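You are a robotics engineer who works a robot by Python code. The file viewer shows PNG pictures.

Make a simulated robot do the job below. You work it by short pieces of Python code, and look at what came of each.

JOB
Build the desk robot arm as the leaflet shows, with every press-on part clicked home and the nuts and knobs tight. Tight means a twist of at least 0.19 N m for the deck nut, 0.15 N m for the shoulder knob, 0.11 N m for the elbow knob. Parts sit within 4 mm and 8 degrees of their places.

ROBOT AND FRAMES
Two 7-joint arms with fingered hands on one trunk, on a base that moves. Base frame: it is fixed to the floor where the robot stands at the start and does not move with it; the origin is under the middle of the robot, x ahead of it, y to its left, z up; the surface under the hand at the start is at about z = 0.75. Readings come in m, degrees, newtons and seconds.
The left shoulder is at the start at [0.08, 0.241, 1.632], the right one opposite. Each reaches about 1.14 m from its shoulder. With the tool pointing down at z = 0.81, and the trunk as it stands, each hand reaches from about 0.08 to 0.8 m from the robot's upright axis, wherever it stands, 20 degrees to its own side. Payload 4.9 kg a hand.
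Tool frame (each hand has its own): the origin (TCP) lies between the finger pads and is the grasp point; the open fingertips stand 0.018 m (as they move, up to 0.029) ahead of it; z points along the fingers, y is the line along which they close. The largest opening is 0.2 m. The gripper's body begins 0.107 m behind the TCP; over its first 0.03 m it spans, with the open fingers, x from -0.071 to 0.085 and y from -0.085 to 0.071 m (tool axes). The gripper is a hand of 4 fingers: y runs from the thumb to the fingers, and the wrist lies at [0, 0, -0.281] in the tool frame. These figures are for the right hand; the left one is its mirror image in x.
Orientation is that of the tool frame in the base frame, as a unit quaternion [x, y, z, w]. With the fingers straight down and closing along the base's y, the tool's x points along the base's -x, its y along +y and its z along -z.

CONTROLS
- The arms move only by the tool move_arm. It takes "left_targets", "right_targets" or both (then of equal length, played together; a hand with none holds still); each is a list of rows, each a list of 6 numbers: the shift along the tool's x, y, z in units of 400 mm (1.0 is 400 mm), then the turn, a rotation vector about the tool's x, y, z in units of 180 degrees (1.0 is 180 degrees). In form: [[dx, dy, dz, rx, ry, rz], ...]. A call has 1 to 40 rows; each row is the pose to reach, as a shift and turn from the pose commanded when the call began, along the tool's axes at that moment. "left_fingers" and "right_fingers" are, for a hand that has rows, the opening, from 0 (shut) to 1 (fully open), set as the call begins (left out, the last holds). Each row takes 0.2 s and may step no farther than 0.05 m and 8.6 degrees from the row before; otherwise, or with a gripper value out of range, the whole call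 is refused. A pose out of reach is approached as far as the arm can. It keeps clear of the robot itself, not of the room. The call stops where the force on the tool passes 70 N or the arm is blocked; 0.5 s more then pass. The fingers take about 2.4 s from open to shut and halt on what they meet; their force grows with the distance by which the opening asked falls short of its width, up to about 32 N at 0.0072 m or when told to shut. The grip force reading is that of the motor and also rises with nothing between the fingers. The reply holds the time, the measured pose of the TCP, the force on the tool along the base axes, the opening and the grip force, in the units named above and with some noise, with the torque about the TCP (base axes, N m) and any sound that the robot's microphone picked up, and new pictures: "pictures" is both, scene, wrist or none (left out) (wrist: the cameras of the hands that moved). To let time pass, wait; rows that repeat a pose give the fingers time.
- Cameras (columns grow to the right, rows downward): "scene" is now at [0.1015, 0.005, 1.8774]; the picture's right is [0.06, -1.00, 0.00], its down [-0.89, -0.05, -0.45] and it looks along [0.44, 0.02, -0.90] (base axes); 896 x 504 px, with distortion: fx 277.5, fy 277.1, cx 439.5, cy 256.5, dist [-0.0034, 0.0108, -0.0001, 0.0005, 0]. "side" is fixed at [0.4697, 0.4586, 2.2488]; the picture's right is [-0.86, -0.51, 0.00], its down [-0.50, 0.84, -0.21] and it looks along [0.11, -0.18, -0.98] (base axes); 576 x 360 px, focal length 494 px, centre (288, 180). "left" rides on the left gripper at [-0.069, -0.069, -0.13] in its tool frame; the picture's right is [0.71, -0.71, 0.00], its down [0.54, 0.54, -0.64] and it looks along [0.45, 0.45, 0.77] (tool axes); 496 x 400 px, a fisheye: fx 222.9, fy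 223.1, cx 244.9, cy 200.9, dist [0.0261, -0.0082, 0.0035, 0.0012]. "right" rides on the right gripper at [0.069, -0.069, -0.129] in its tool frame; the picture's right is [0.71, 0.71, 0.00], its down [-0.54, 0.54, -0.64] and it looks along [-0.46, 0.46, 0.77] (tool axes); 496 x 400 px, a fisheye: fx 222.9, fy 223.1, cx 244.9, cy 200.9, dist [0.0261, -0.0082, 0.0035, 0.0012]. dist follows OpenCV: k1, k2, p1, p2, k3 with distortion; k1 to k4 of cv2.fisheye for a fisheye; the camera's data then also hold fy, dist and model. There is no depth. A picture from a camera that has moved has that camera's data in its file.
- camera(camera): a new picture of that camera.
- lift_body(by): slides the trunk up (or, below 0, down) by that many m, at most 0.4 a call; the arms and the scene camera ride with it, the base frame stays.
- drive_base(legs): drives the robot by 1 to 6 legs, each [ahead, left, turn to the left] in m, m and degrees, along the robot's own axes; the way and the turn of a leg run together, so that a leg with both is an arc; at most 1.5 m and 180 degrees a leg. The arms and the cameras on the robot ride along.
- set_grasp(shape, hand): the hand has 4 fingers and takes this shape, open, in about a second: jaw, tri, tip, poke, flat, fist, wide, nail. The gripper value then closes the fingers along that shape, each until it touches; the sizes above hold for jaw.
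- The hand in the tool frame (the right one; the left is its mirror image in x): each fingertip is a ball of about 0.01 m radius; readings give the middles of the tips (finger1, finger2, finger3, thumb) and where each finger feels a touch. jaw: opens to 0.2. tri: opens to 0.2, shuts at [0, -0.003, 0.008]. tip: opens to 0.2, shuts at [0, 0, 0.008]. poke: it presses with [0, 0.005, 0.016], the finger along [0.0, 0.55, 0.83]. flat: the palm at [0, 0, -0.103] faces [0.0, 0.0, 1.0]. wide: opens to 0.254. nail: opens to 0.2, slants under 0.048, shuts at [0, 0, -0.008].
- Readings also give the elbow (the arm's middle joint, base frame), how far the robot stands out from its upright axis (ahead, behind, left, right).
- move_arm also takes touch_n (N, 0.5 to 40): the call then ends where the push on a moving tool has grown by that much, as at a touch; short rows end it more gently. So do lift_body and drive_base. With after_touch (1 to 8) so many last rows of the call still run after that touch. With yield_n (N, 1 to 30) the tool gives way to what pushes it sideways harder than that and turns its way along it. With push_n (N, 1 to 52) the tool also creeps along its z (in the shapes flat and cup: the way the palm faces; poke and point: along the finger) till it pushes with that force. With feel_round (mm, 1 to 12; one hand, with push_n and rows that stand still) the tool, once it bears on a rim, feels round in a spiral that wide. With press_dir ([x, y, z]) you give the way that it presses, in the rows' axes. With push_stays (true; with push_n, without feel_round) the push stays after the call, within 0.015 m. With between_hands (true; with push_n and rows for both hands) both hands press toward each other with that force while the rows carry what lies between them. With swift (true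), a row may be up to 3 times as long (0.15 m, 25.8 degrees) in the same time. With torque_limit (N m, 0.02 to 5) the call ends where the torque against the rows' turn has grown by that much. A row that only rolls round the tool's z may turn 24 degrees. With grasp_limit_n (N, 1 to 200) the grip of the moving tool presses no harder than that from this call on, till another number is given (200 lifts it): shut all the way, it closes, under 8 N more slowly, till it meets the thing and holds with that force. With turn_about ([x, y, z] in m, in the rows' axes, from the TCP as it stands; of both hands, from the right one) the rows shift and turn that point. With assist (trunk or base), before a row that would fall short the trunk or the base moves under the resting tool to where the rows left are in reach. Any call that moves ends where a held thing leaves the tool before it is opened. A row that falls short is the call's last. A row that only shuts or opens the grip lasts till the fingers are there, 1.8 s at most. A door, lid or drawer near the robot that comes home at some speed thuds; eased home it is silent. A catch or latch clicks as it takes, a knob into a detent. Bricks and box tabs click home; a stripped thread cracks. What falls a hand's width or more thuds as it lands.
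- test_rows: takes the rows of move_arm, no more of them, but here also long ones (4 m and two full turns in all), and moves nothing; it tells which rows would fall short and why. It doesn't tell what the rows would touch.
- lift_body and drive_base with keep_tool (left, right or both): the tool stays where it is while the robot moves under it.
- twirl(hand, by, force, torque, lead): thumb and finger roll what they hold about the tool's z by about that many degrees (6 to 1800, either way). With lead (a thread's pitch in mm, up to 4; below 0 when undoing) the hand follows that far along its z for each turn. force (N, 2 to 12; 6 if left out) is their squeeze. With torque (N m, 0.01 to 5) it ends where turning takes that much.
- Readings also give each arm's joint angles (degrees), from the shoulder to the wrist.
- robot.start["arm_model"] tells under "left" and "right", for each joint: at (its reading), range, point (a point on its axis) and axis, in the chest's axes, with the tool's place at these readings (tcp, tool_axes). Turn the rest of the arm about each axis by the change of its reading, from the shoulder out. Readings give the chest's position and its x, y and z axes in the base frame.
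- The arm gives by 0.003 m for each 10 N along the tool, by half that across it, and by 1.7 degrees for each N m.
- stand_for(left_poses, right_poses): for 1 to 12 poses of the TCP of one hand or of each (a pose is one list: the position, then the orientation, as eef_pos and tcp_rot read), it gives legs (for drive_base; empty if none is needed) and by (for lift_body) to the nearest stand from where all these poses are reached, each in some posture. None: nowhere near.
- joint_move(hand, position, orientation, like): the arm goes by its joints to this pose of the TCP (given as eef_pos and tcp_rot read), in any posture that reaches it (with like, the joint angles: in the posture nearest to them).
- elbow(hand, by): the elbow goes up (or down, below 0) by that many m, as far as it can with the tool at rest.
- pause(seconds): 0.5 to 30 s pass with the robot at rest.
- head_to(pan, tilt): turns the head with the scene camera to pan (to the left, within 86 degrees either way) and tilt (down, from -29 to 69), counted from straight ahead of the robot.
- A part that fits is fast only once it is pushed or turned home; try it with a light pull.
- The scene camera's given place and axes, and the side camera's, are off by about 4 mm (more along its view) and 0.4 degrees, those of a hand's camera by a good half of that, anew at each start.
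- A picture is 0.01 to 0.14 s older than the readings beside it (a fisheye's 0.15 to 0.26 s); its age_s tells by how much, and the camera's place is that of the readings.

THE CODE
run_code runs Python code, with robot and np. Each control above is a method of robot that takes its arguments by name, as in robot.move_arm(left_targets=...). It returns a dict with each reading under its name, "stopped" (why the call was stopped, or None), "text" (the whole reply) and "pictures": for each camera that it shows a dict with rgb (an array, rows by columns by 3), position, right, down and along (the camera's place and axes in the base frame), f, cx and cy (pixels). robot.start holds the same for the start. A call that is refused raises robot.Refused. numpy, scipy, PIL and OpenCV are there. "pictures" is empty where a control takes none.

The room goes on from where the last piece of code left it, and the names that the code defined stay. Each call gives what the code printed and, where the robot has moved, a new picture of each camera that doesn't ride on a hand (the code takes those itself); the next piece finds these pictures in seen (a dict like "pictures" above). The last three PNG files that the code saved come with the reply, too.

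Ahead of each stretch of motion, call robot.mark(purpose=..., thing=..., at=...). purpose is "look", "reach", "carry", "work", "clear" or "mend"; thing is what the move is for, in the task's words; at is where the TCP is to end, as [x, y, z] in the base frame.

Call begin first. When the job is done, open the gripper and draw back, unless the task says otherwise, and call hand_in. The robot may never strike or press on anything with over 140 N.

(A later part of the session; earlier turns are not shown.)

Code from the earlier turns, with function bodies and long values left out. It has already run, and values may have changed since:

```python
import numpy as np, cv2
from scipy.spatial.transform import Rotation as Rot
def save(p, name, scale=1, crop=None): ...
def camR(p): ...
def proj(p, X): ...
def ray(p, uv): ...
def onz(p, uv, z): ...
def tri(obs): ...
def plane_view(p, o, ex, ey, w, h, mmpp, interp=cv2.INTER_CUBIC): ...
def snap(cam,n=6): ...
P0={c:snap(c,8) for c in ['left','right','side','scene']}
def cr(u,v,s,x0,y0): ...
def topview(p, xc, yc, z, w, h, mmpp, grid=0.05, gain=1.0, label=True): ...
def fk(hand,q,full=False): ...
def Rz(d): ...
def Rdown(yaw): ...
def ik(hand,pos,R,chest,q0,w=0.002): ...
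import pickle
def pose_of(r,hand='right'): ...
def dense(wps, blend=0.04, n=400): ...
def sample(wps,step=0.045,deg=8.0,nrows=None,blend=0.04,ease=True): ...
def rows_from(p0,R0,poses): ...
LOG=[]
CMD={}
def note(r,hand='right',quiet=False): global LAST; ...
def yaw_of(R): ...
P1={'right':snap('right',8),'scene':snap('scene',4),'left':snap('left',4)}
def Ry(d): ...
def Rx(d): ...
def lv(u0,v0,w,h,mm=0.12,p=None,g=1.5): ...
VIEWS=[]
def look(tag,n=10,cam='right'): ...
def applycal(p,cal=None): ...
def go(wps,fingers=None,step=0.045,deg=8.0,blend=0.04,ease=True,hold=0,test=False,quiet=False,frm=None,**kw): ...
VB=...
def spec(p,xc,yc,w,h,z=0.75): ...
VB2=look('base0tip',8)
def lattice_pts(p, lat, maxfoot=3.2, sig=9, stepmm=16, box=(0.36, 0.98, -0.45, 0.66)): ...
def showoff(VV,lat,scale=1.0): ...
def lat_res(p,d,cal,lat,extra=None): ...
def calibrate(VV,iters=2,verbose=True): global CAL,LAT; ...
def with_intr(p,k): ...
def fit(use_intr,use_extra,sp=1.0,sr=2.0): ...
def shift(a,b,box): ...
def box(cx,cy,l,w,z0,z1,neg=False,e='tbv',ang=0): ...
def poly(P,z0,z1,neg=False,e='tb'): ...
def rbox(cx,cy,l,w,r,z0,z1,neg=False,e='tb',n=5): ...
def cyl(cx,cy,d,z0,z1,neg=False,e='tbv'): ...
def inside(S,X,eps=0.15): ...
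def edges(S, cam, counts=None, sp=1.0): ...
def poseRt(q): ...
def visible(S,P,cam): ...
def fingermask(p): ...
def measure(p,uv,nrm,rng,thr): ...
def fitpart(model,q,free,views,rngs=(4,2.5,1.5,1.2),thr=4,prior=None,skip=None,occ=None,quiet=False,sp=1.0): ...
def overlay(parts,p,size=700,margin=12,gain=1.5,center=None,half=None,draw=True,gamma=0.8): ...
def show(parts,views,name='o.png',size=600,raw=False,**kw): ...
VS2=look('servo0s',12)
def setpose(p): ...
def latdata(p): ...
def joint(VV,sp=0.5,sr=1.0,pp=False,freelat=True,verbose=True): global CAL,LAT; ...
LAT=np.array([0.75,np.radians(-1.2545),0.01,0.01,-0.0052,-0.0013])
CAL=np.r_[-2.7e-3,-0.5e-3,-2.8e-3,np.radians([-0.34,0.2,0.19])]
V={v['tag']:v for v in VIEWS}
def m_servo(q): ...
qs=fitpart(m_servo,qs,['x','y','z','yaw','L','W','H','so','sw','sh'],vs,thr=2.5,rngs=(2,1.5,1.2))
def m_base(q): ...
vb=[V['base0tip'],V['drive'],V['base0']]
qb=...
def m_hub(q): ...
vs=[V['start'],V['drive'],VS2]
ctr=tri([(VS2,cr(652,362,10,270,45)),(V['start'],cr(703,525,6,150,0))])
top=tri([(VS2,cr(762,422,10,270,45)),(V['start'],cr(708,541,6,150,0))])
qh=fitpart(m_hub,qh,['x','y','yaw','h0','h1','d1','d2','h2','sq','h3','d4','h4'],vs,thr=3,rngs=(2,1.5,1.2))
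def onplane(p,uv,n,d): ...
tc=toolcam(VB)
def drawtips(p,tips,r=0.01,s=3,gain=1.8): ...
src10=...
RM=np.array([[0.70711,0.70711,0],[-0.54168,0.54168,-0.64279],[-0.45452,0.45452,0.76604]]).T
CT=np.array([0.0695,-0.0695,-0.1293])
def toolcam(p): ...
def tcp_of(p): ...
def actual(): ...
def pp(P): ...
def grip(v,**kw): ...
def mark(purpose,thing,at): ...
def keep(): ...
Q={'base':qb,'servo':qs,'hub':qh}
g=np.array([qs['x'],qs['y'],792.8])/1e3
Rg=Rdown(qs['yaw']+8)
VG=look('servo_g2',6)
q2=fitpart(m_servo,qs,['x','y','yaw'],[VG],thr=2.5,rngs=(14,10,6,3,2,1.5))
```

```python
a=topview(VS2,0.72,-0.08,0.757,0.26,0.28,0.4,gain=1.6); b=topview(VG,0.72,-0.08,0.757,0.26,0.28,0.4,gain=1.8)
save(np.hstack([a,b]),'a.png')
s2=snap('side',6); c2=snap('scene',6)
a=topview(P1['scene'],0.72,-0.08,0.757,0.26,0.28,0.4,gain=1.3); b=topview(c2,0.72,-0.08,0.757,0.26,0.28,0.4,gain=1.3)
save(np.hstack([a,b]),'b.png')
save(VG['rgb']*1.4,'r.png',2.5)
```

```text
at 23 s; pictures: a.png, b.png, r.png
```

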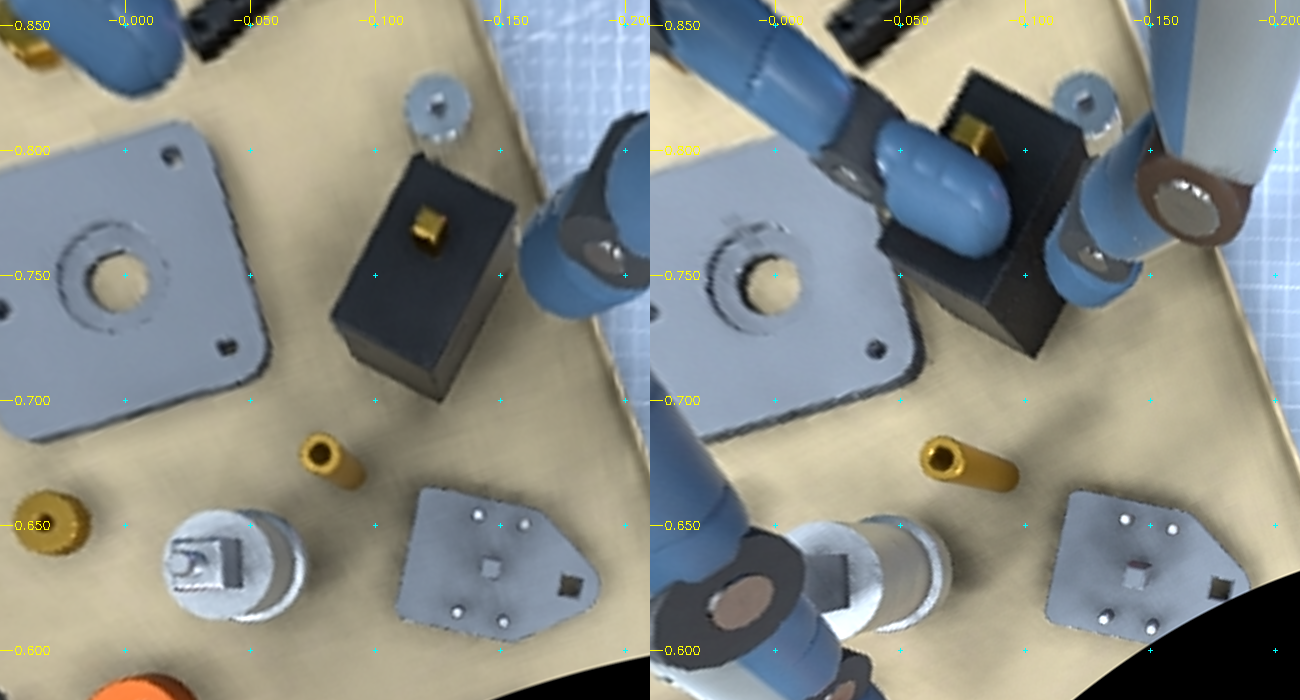

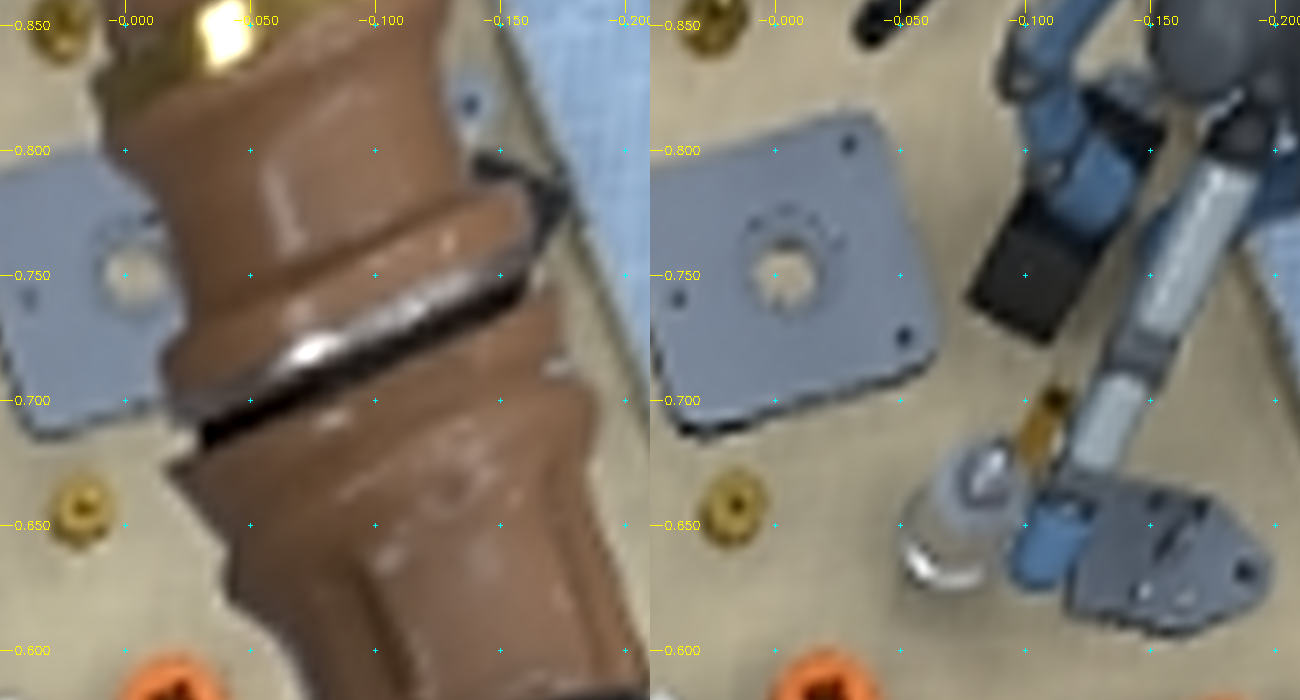

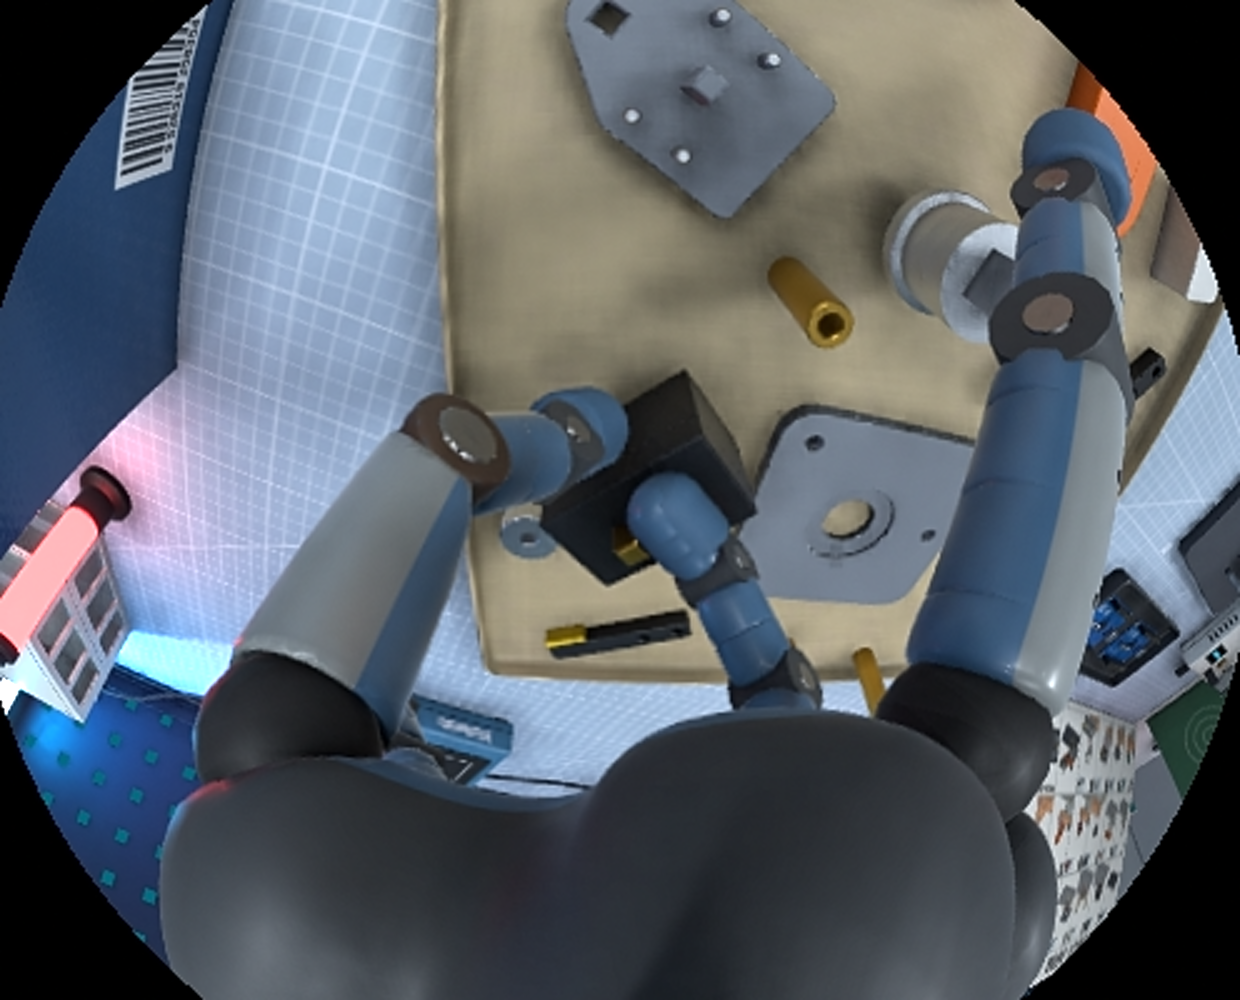

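```python
pc,Rc=CMD['right']; pp(CMD['right'])
mark('mend','base servo',g+[0,0,0.04])
go([(g+[0,0,0.036],Rg)],step=0.012); print(LAST['right_fingertips']); pp(actual())
v1=look('m1',1); v1['static']=False
g2=g+[0.014,0.022,0.06]
go([(g2,Rg)],step=0.012,fingers=0.4,hold=2); print(LAST['right_fingertips']); pp(actual()); pp(CMD['right'])
v2=look('servo1',10)
save(np.hstack([v1['rgb'],v2['rgb']])*1.4,'r.png',1.6)
qs2=dict(qs); qs2.update(x=754,y=-101)
qs2=fitpart(m_servo,qs2,['x','y','yaw'],[v2],thr=2.5,rngs=(6,4,3,2,1.5))
show([(m_servo,qs2)],[v2],'a.png',600,raw=True,gain=2.0,margin=30)
```

```text
pos [ 736.8332 -123.4018  792.8   ] yaw -19.37 z axis deg [0. 0.]
t 24.0 stop: stopped in row 4 (right hand): the held thing left the tool; the commanded pose is now the measured one pos [ 0.7356 -0.1214  0.8167] yaw -19.11 tilt 0.23 F [0.1, 1.4, 4.3] M [0.12, -0.04, -0.01] open 0.013 grip 0.0
    right_touch : [None, [-0.0004, 0.0219, 0.0191], None, None]
    right joints allow a turn about the tool's z of : [260.0, -120.0]
    stopped in row 4 (right hand) : the held thing left the tool; the commanded pose is now the measured one
[[0.1444, 0.0007, -0.013], [0.0014, 0.0232, 0.0075], [-0.1466, -0.0006, -0.0139], [0.0, -0.0079, 0.008]]
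pos [ 734.7862 -124.0176  816.1632] yaw -19.11 z axis deg [-0.018  0.121]
t 26.3 stop: None pos [ 0.7495 -0.1051  0.8523] yaw -19.11 tilt 0.16 F [0.0, 0.5, -1.3] M [-0.01, -0.03, 0.0] open 0.0788 grip 0.1
    left_mean force : [-0.05, -0.15, -0.16]
    right_mean force : [0.04, 0.1, 0.11]
    right joints allow a turn about the tool's z of : [260.0, -130.0]
[[0.1457, -0.0001, -0.0128], [0.0001, 0.0494, 0.0077], [-0.1461, 0.0004, -0.0132], [0.0005, -0.0497, 0.0075]]
pos [ 749.1239 -103.604   850.0517] yaw -19.11 z axis deg [-0.2639  0.2093]
pos [ 750.8332 -101.4018  852.8   ] yaw -19.37 z axis deg [0. 0.]
x=754.93(0.03) y=-99.90(0.03) yaw=-28.67(0.09) | n [466] mad px 0.14
at 26 s; pictures: scene, side, r.png, a.png
```

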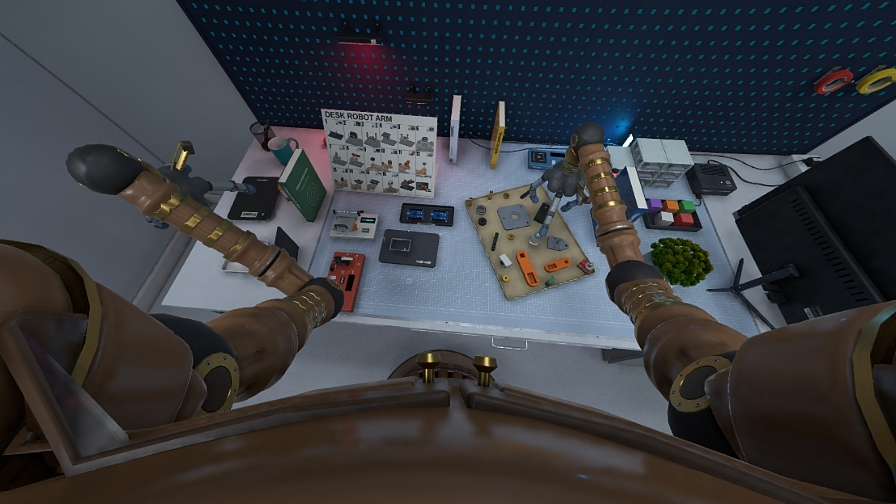

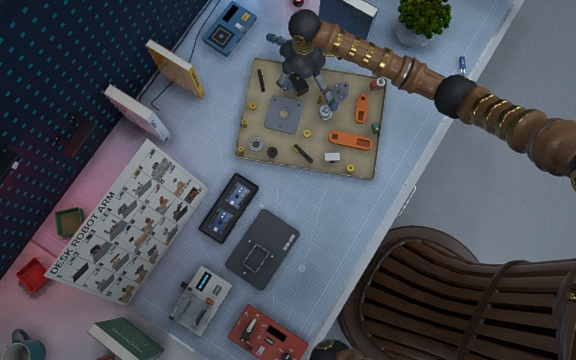

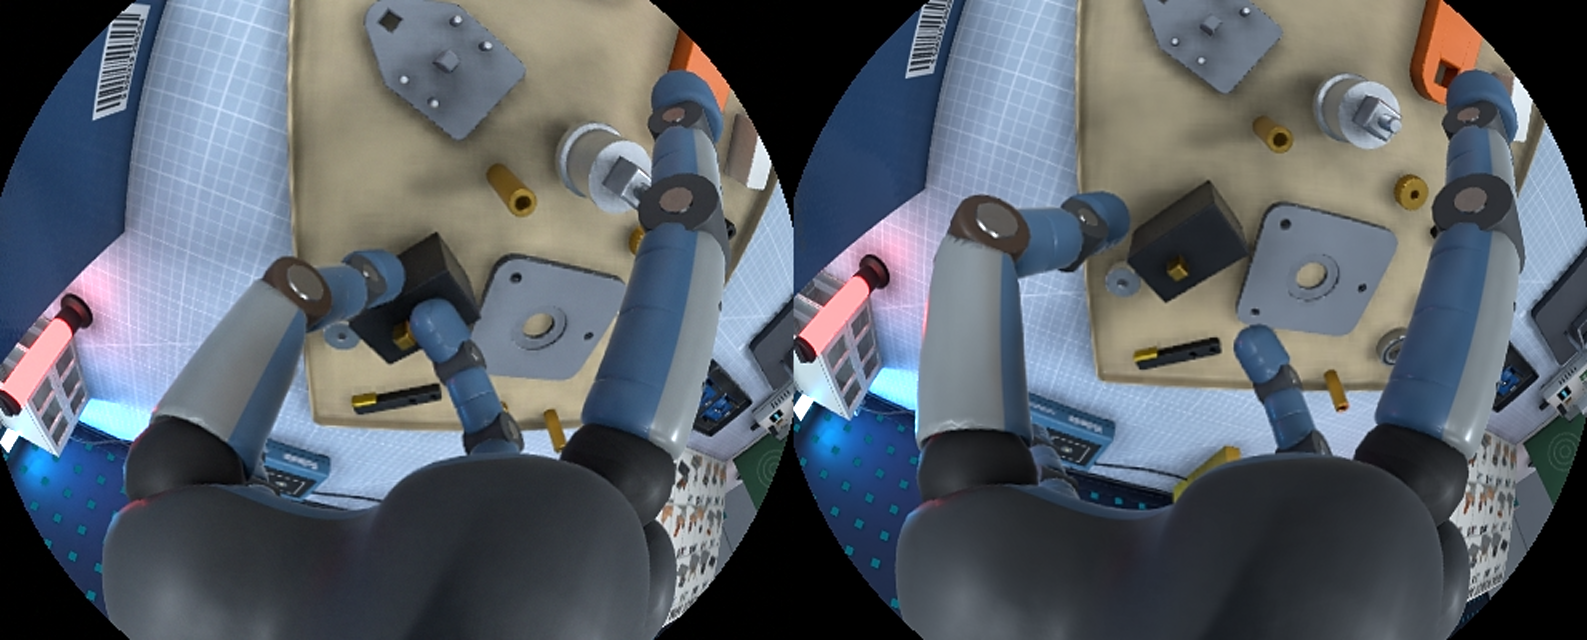

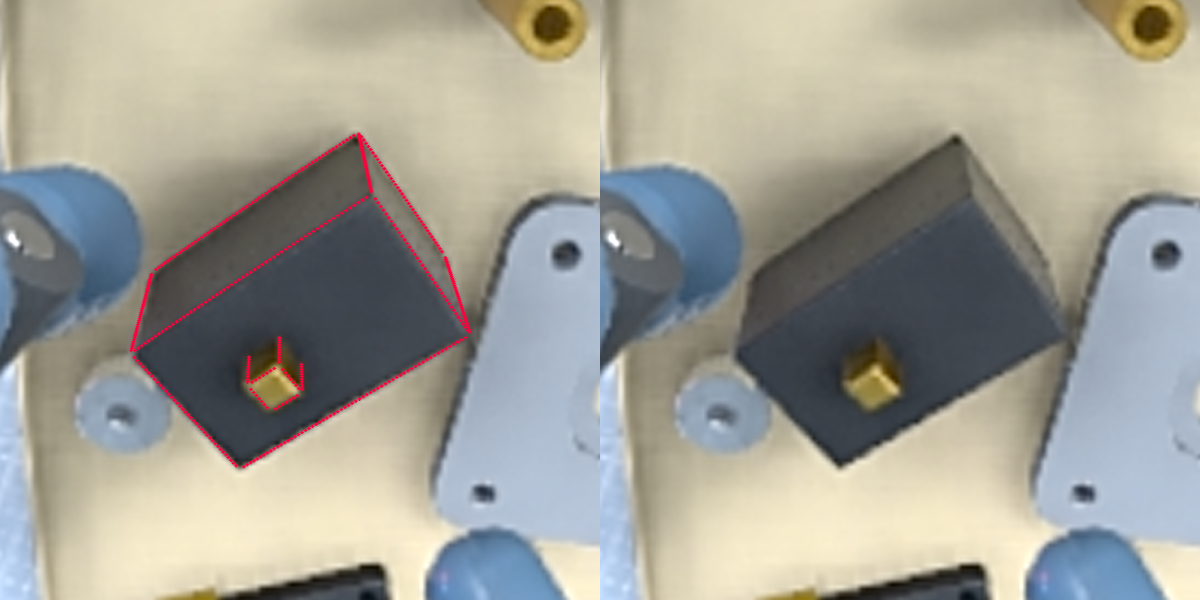

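```python
p0,R0=tcp_of(VS2)
ps=sample([(p0,R0),(g+[0,0,0.055],Rg),(g,Rg)],0.03,8.0,None,0.02,True)
for p_,R_ in ps: print(p_*1e3,round(yaw_of(R_),2))
print(np.array(rows_from(p0,R0,ps)))
V={v['tag']:v for v in VIEWS}
save(np.hstack([drawtips(V['servo_g'],LOG[-3]['right_fingertips'])[100:900,600:1400],drawtips(v1,LOG[-2]['right_fingertips'])[100:900,600:1400]]),'a.png')
for l in LOG[-5:]: print(l['t'],l['chest position'],l['right_joint angles'])
```

```text
[ 728.4157 -118.3101  872.8729] -24.74
[ 734.8046 -122.1747  850.8499] -20.15
[ 736.8332 -123.4018  827.7301] -19.37
[ 736.8332 -123.4018  804.4434] -19.37
[ 736.8332 -123.4018  792.8   ] -19.37
[[-0.0105 -0.0007  0.0271 -0.0002  0.0004 -0.0129]
 [-0.0289 -0.002   0.0823 -0.0005  0.0012 -0.0384]
 [-0.0345 -0.0023  0.1401 -0.0006  0.0013 -0.0427]
 [-0.0343 -0.0022  0.1983 -0.0006  0.0013 -0.0427]
 [-0.0342 -0.0022  0.2274 -0.0006  0.0013 -0.0427]]
17.0 [0.0053, 0.2532, 1.4286] [41.6, 36.1, -47.5, 82.5, 26.8, -106.5, -54.8]
18.5 [0.0009, 0.2555, 1.4263] [40.9, 36.6, -49.8, 70.9, 28.9, -94.8, -65.3]
21.6 [0.0026, 0.2541, 1.427] [40.8, 36.5, -50.3, 70.8, 28.0, -94.8, -64.8]
24.0 [0.0063, 0.2531, 1.4269] [41.0, 36.6, -50.1, 72.8, 27.7, -97.2, -64.3]
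26.3 [0.0066, 0.2528, 1.4268] [38.4, 38.8, -48.9, 74.1, 28.8, -100.5, -61.7]
at 26 s; pictures: a.png
```

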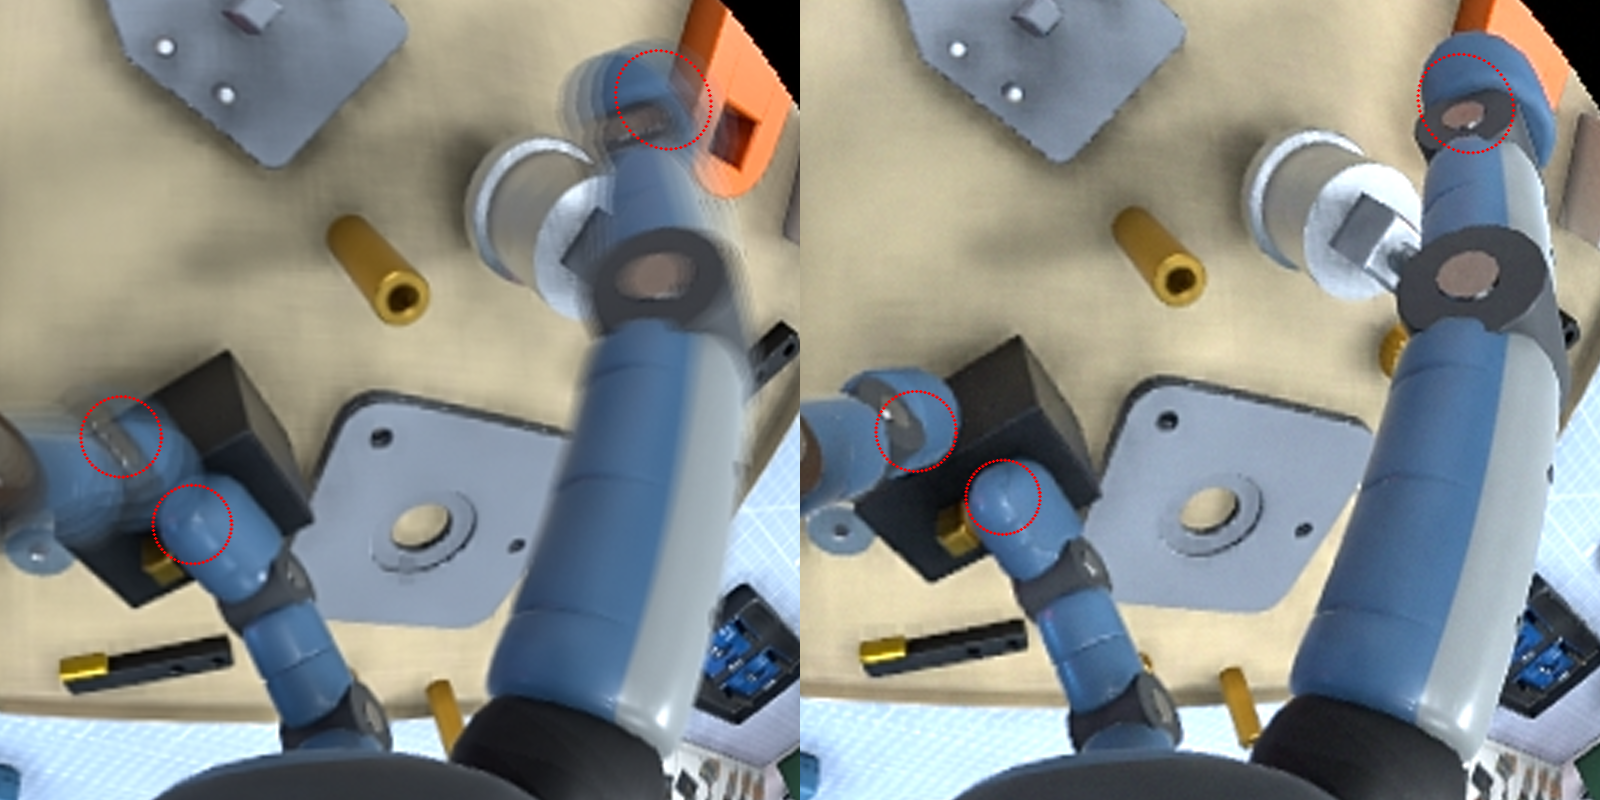

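```python
Q['servo']=qs=qs2
g=np.array([qs['x'],qs['y'],793.0])/1e3; Rg=Rdown(qs['yaw']-6)
mark('reach','base servo',g)
go([(g+[0,0,0.035],Rg),(g,Rg)],step=0.012,blend=0.01,frm=actual(),touch_n=4)
print(LAST['right_fingertips']); pp(actual()); print(g)
v=look('servo2',1); v['static']=False
save(drawtips(v,LAST['right_fingertips'])[100:900,300:1400],'a.png')
```

```text
t 29.1 stop: None pos [ 0.7576 -0.1017  0.7935] yaw -34.55 tilt 0.11 F [0.2, -0.4, 0.7] M [0.01, 0.0, 0.01] open 0.0788 grip 0.1
    right joints allow a turn about the tool's z of : [240.0, -140.0]
[[0.1457, -0.0001, -0.0128], [0.0001, 0.0494, 0.0077], [-0.1461, 0.0004, -0.0132], [0.0005, -0.0497, 0.0075]]
pos [ 756.5367 -101.1912  793.6156] yaw -34.58 z axis deg [ 0.0312 -0.1204]
[ 0.7549 -0.0999  0.793 ]
at 29 s; pictures: scene, side, a.png
```

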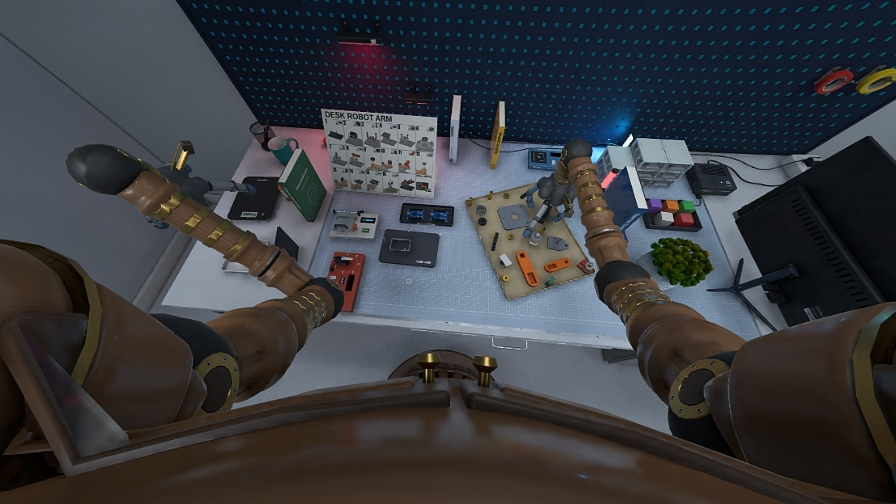

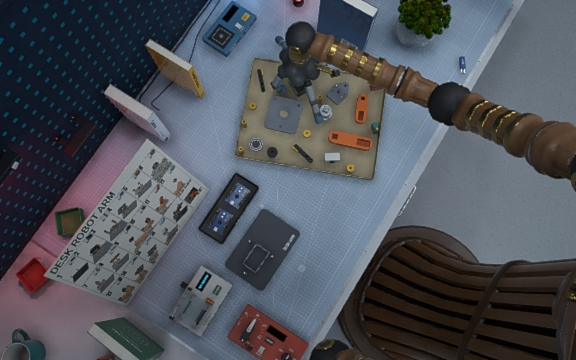

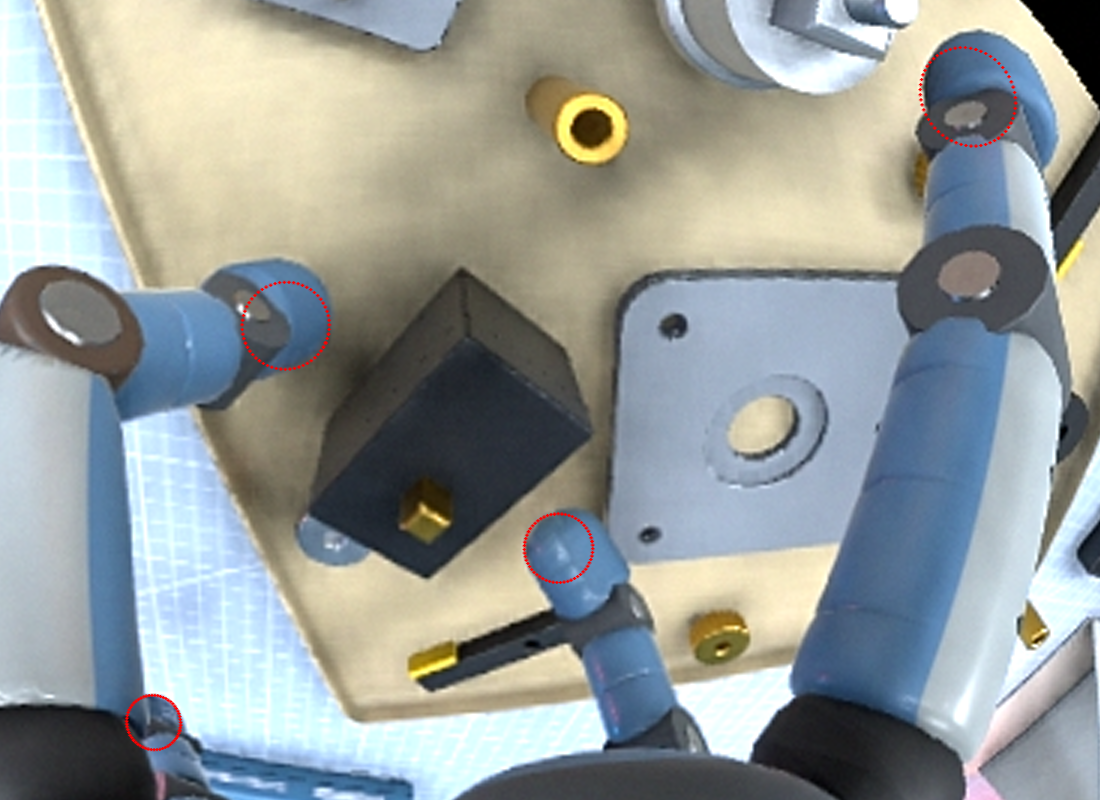

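```python
grip(0)
fr=[robot.camera(camera='right')['pictures']['right'] for _ in range(8)]
print([round(float(np.abs(f_['rgb'].astype(float)/f_['rgb'].mean()-fr[-1]['rgb']/fr[-1]['rgb'].mean()).mean()),3) for f_ in fr])
VG=look('servo_g3',10); pp(actual())
save(drawtips(VG,LAST['right_fingertips'])[100:900,300:1400],'a.png')
q3=fitpart(m_servo,qs,['x','y','z','yaw','rx','ry'],[VG],thr=2.5,rngs=(4,3,2,1.5))
show([(m_servo,q3)],[VG],'b.png',600,raw=True,gain=2.0)
```

```text
t 32.1 stop: None pos [ 0.7573 -0.1015  0.7932] yaw -34.55 tilt 0.11 F [-0.2, 0.1, -0.1] M [0.01, 0.01, 0.0] open 0.0353 grip 31.7
    left_mean force : [0.1, -0.11, -0.16]
    right_mean force : [0.02, 0.0, 0.04]
    right_touch : [None, [-0.001, 0.0211, 0.0074], None, [0.0002, -0.0196, 0.0067]]
    right joints allow a turn about the tool's z of : [240.0, -140.0]
   tips [[0.1158, 0.0001, 0.0057], [-0.0001, 0.027, 0.0077], [-0.1193, 0.0003, 0.0051], [-0.0003, -0.0259, 0.0067]]
[0.012, 0.013, 0.015, 0.013, 0.012, 0.015, 0.013, 0.0]
pos [ 756.2548 -101.1135  793.3262] yaw -34.59 z axis deg [ 0.0379 -0.1229]
Traceback (most recent call last):
  File "code32", line 7, in <module>
    q3=fitpart(m_servo,qs,['x','y','z','yaw','rx','ry'],[VG],thr=2.5,rngs=(4,3,2,1.5))
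KeyError: 'rx'
at 32 s; pictures: scene, side, a.png
```

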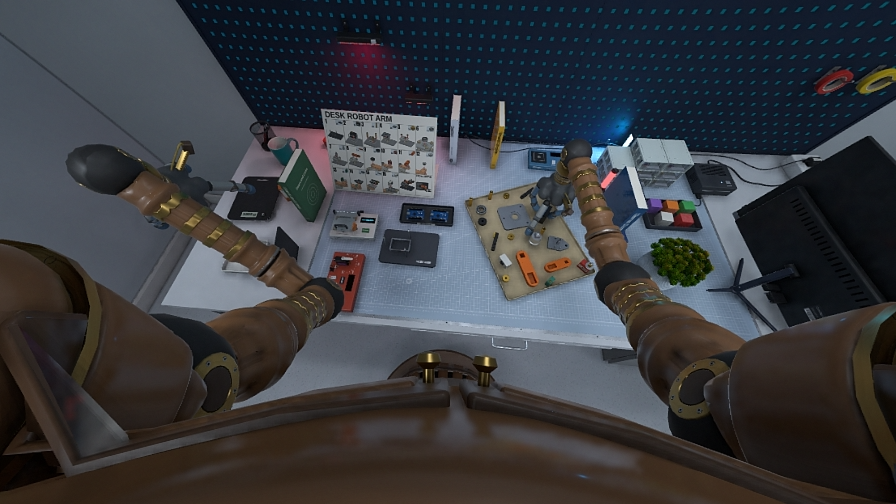

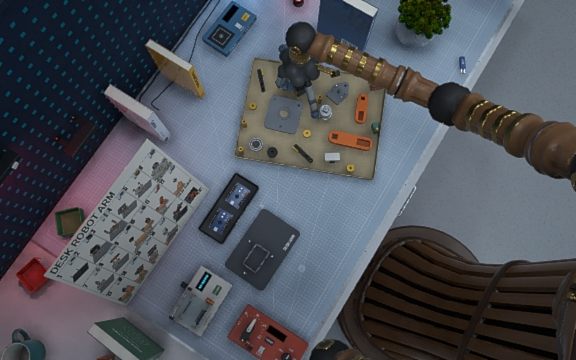

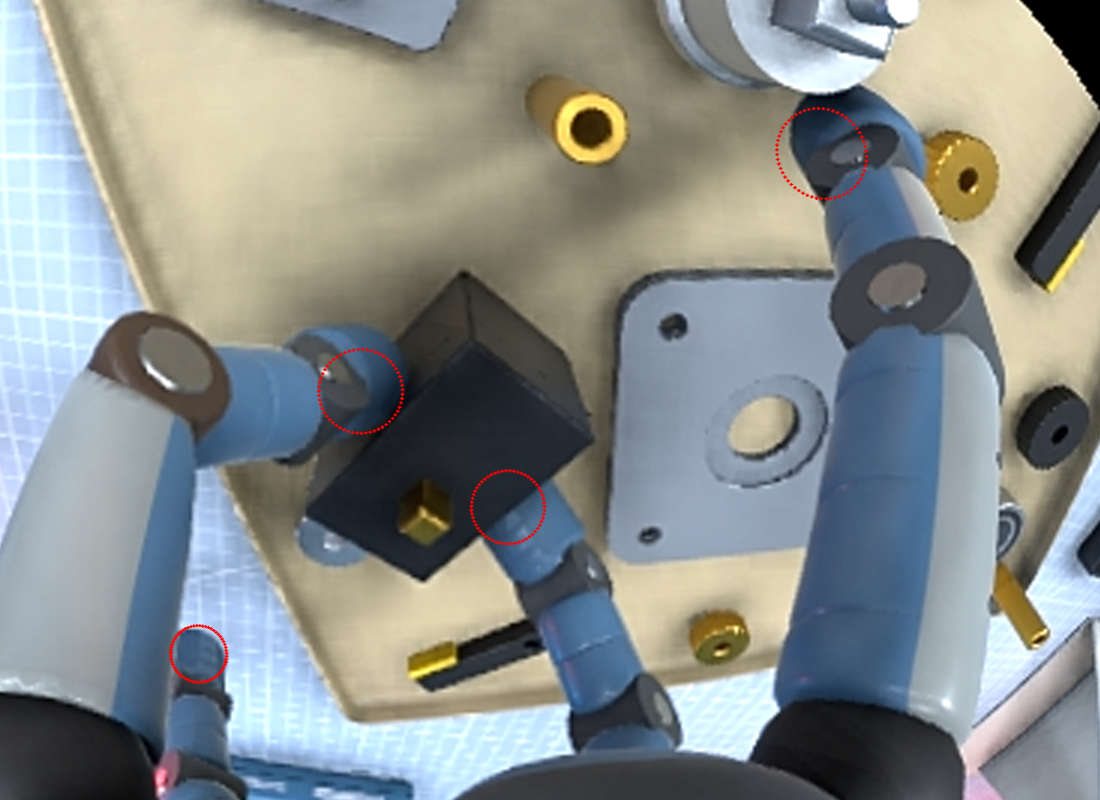

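```python
qs.update(rx=0,ry=0)
q3=fitpart(m_servo,qs,['x','y','z','yaw','rx','ry'],[VG],thr=2.5,rngs=(4,3,2,1.5))
q3=fitpart(m_servo,qs,['x','y','yaw'],[VG],thr=2.5,rngs=(4,3,2,1.5))
def m_box(q): return [box(0,0,q['L'],q['W'],0,q['H'])]
V={v['tag']:v for v in VIEWS}
print('grey corner top',tri([(VB,cr(835,375,2.5,0,0)),(V['drive'],cr(907,452,2.5,0,0))]),tri([(VB,cr(797,552,2.5,0,0)),(V['drive'],cr(818,507,2.5,0,0))]))
print('flash',tri([(VB,cr(889,448,2.5,0,0)),(V['drive'],cr(895,491,2.5,0,0))]))
L0=P0['left']
print('red corner',tri([(VB,cr(1082,300,2.5,0,0)),(L0,cr(512,497,2.5,0,0))]),'lever',tri([(VB,cr(1032,208,2.5,0,0)),(L0,cr(594,511,2.5,0,0))]),tri([(VB,cr(1095,230,2.5,0,0)),(L0,cr(562,530,2.5,0,0))]))
save(np.hstack([topview(VB2,0.55,0.6,0.78,0.2,0.3,0.33,gain=1.6),topview(L0,0.55,0.6,0.78,0.2,0.3,0.33,gain=1.6)]),'a.png')
joint(VIEWS)
```

```text
x=755.79(0.08) y=-100.14(0.06) z=755.32(0.10) yaw=-29.79(0.09) rx=-0.13(0.09) ry=-0.13(0.10) | n [386] mad px 0.16
x=756.88(0.05) y=-99.68(0.03) yaw=-29.38(0.08) | n [390] mad px 0.27
grey corner top (array([0.5982, 0.5348, 0.776 ]), [0.002433846514139189, 0.0024338465141387406]) (array([0.7141, 0.5368, 0.7734]), [0.002868355888835784, 0.0028683558888358087])
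flash (array([0.634 , 0.5715, 0.7807]), [9.144050842168605e-05, 9.144050842172978e-05])
red corner (array([0.541 , 0.6678, 0.7691]), [0.006553154941391758, 0.006553154941395044]) lever (array([0.4965, 0.5829, 0.8168]), [0.0010071178573882744, 0.001007117857388763]) (array([0.4978, 0.6285, 0.8092]), [0.00038697817782169255, 0.0003869781778219996])
cost 255.6 cal mm [-0.7336  0.0045 -1.7339] deg [-0.318   0.0401  0.1614] dlat [ 0.2634 -0.2732 -0.297   0.4197] pp [-0.  0.] 
 sd [0.9642 1.1743 1.25   0.4885 0.8171 0.8859 1.5333 1.0475 0.7984 1.3927 0.5    0.5   ]
  start      501 [ 0.24  0.13  1.25 -1.26  0.85 -1.24]
  drive      893 [-0.44 -0.93  1.96 -0.93  0.87  1.17]
  leafA      112 [-0.61  0.57  0.03  1.26  0.19  1.27]
  leaf       169 [-0.79  0.12  0.33 -1.16  1.26  2.57]
  base0      328 [ 0.77  0.14 -0.18 -0.    0.8   0.9 ]
  base0tip   371 [ 0.07  0.03 -0.52  0.58  0.8   0.49]
  servo0     291 [-0.76 -0.79  0.21 -0.76  1.39 -0.61]
  servo0s    284 [-0.61  0.4  -0.41 -0.1   1.02 -0.8 ]
  servo_g    256 [-0.31 -1.07 -0.15  0.42 -1.5   2.27]
  servo_g2   246 [ 0.84  0.45  0.9  -0.15  0.68  0.68]
  m1         268 [ 1.18  1.13 -0.77  0.65  2.12  1.31]
  servo1     273 [ 0.52  0.41  0.2  -0.76 -1.57 -0.77]
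  servo2     119 [ 0.03  0.23 -0.15  2.5  -0.24 -0.1 ]
  servo_g3   116 [ 0.11  0.07 -0.49  0.68 -0.01 -0.22]
at 32 s; pictures: a.png
```

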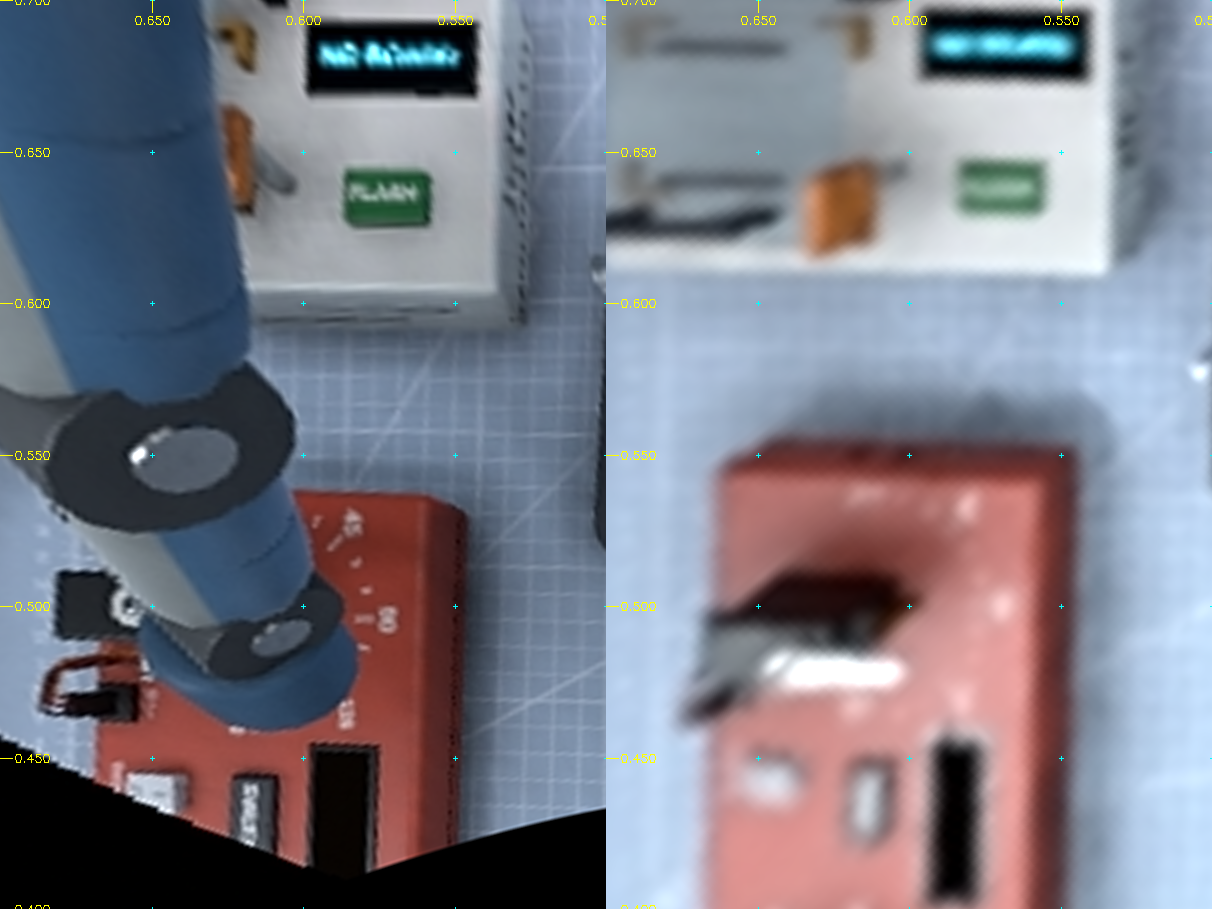

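```python
src11 = r'''
def rel_of(q,view):
    p,R=tcp_of(view); Rq,t=poseRt(q); return R.T@(t/1e3-p),R.T@Rq
def tcp_for(rel,q):
    Rq,t=poseRt(q); R=Rq@rel[1].T; return t/1e3-R@rel[0],R
def q_at(q,rel,P):
    R=P[1]@rel[1]; t=(P[0]+P[1]@rel[0])*1e3; q=dict(q)
    yaw=np.degrees(np.arctan2(R[1,0]-R[0,1],R[0,0]+R[1,1])); e=Rot.from_matrix(R@Rz(-yaw)).as_euler('xyz',degrees=True)
    q.update(x=t[0],y=t[1],z=t[2],yaw=yaw+e[2],rx=e[0],ry=e[1]); return q
def on(q,u,v,w,dyaw=0):
    R,t=poseRt(q); X=t+R@np.array([u,v,w],float); return dict(x=X[0],y=X[1],z=X[2],yaw=q['yaw']+dyaw,rx=0,ry=0)
def inq(q,ref):
    R,t=poseRt(ref); d=R.T@(poseRt(q)[1]-t); dy=(q['yaw']-ref['yaw']+180)%360-180; return np.r_[d,dy]
def up(P,dz): return (P[0]+[0,0,dz],P[1])
def heard():
    t=LAST['text']; print([l for l in t.split('\n') if any(w in l.lower() for w in('sound','click','heard','thud','crack','stopped','felt'))])
'''
open('lib.py','a').write(src11); exec(src11)
q3=fitpart(m_servo,qs,['x','y','yaw'],[VG],thr=2.5,rngs=(4,3,2,1.5))
qb=fitpart(m_base,qb,['x','y','z','yaw'],vb,thr=2.5,rngs=(2,1.5))
rel=rel_of(q3,VG); print(rel[0]*1e3)
T=tcp_for(rel,on(qb,-7,0,15.5+6)); T=(T[0],Rdown(yaw_of(T[1]))); pp(T)
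P=actual()
wp=[up(P,0.10),(np.r_[T[0][:2],0.895],T[1]),T]
t=go(wp,test=True,frm=P,blend=0.04)
if t.startswith('every row'):
    mark('carry','base servo',T[0])
    go(wp,frm=P,hold=2); pp(actual()); print(LAST['right_fingertips'])
    VH=look('servo_h',12); save(VH['rgb']*1.4,'r.png',2.5)
```

```text
x=756.71(0.05) y=-99.71(0.03) yaw=-29.46(0.08) | n [389] mad px 0.25
x=586.02(0.02) y=443.19(0.02) z=759.06(0.04) yaw=86.99(0.02) | n [1461, 1505, 1463] mad px 0.14
[ 0.4669  1.4449 39.8547]
pos [587.065  436.4146 820.4139] yaw 81.88 z axis deg [0. 0.]
20 rows: every row is in reach
right fingertips at the last pose, as now bent (base frame): [[0.573, 0.323, 0.813], [0.563, 0.442, 0.811], [0.608, 0.556, 0.814], [0.616, 0.434, 0.812]]
t 37.4 stop: None pos [0.5902 0.4377 0.8185] yaw 81.56 tilt 0.11 F [-0.4, 0.1, -2.5] M [-0.03, -0.02, 0.03] open 0.0353 grip 31.9
    left_mean force : [-0.05, 0.08, -0.06]
    right_mean force : [0.13, -0.02, -1.79]
    right_touch : [None, [-0.0005, 0.0215, 0.0078], None, [0.0008, -0.0198, 0.0066]]
    right joints allow a turn about the tool's z of : [300.0, -80.0]
pos [589.2097 436.8934 817.5289] yaw 81.61 z axis deg [ 0.3224 -0.1771]
[[0.1158, 0.0001, 0.0057], [-0.0001, 0.027, 0.0077], [-0.1147, 0.0, 0.0055], [-0.0003, -0.0259, 0.0067]]
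at 37 s; pictures: scene, side, r.png
```

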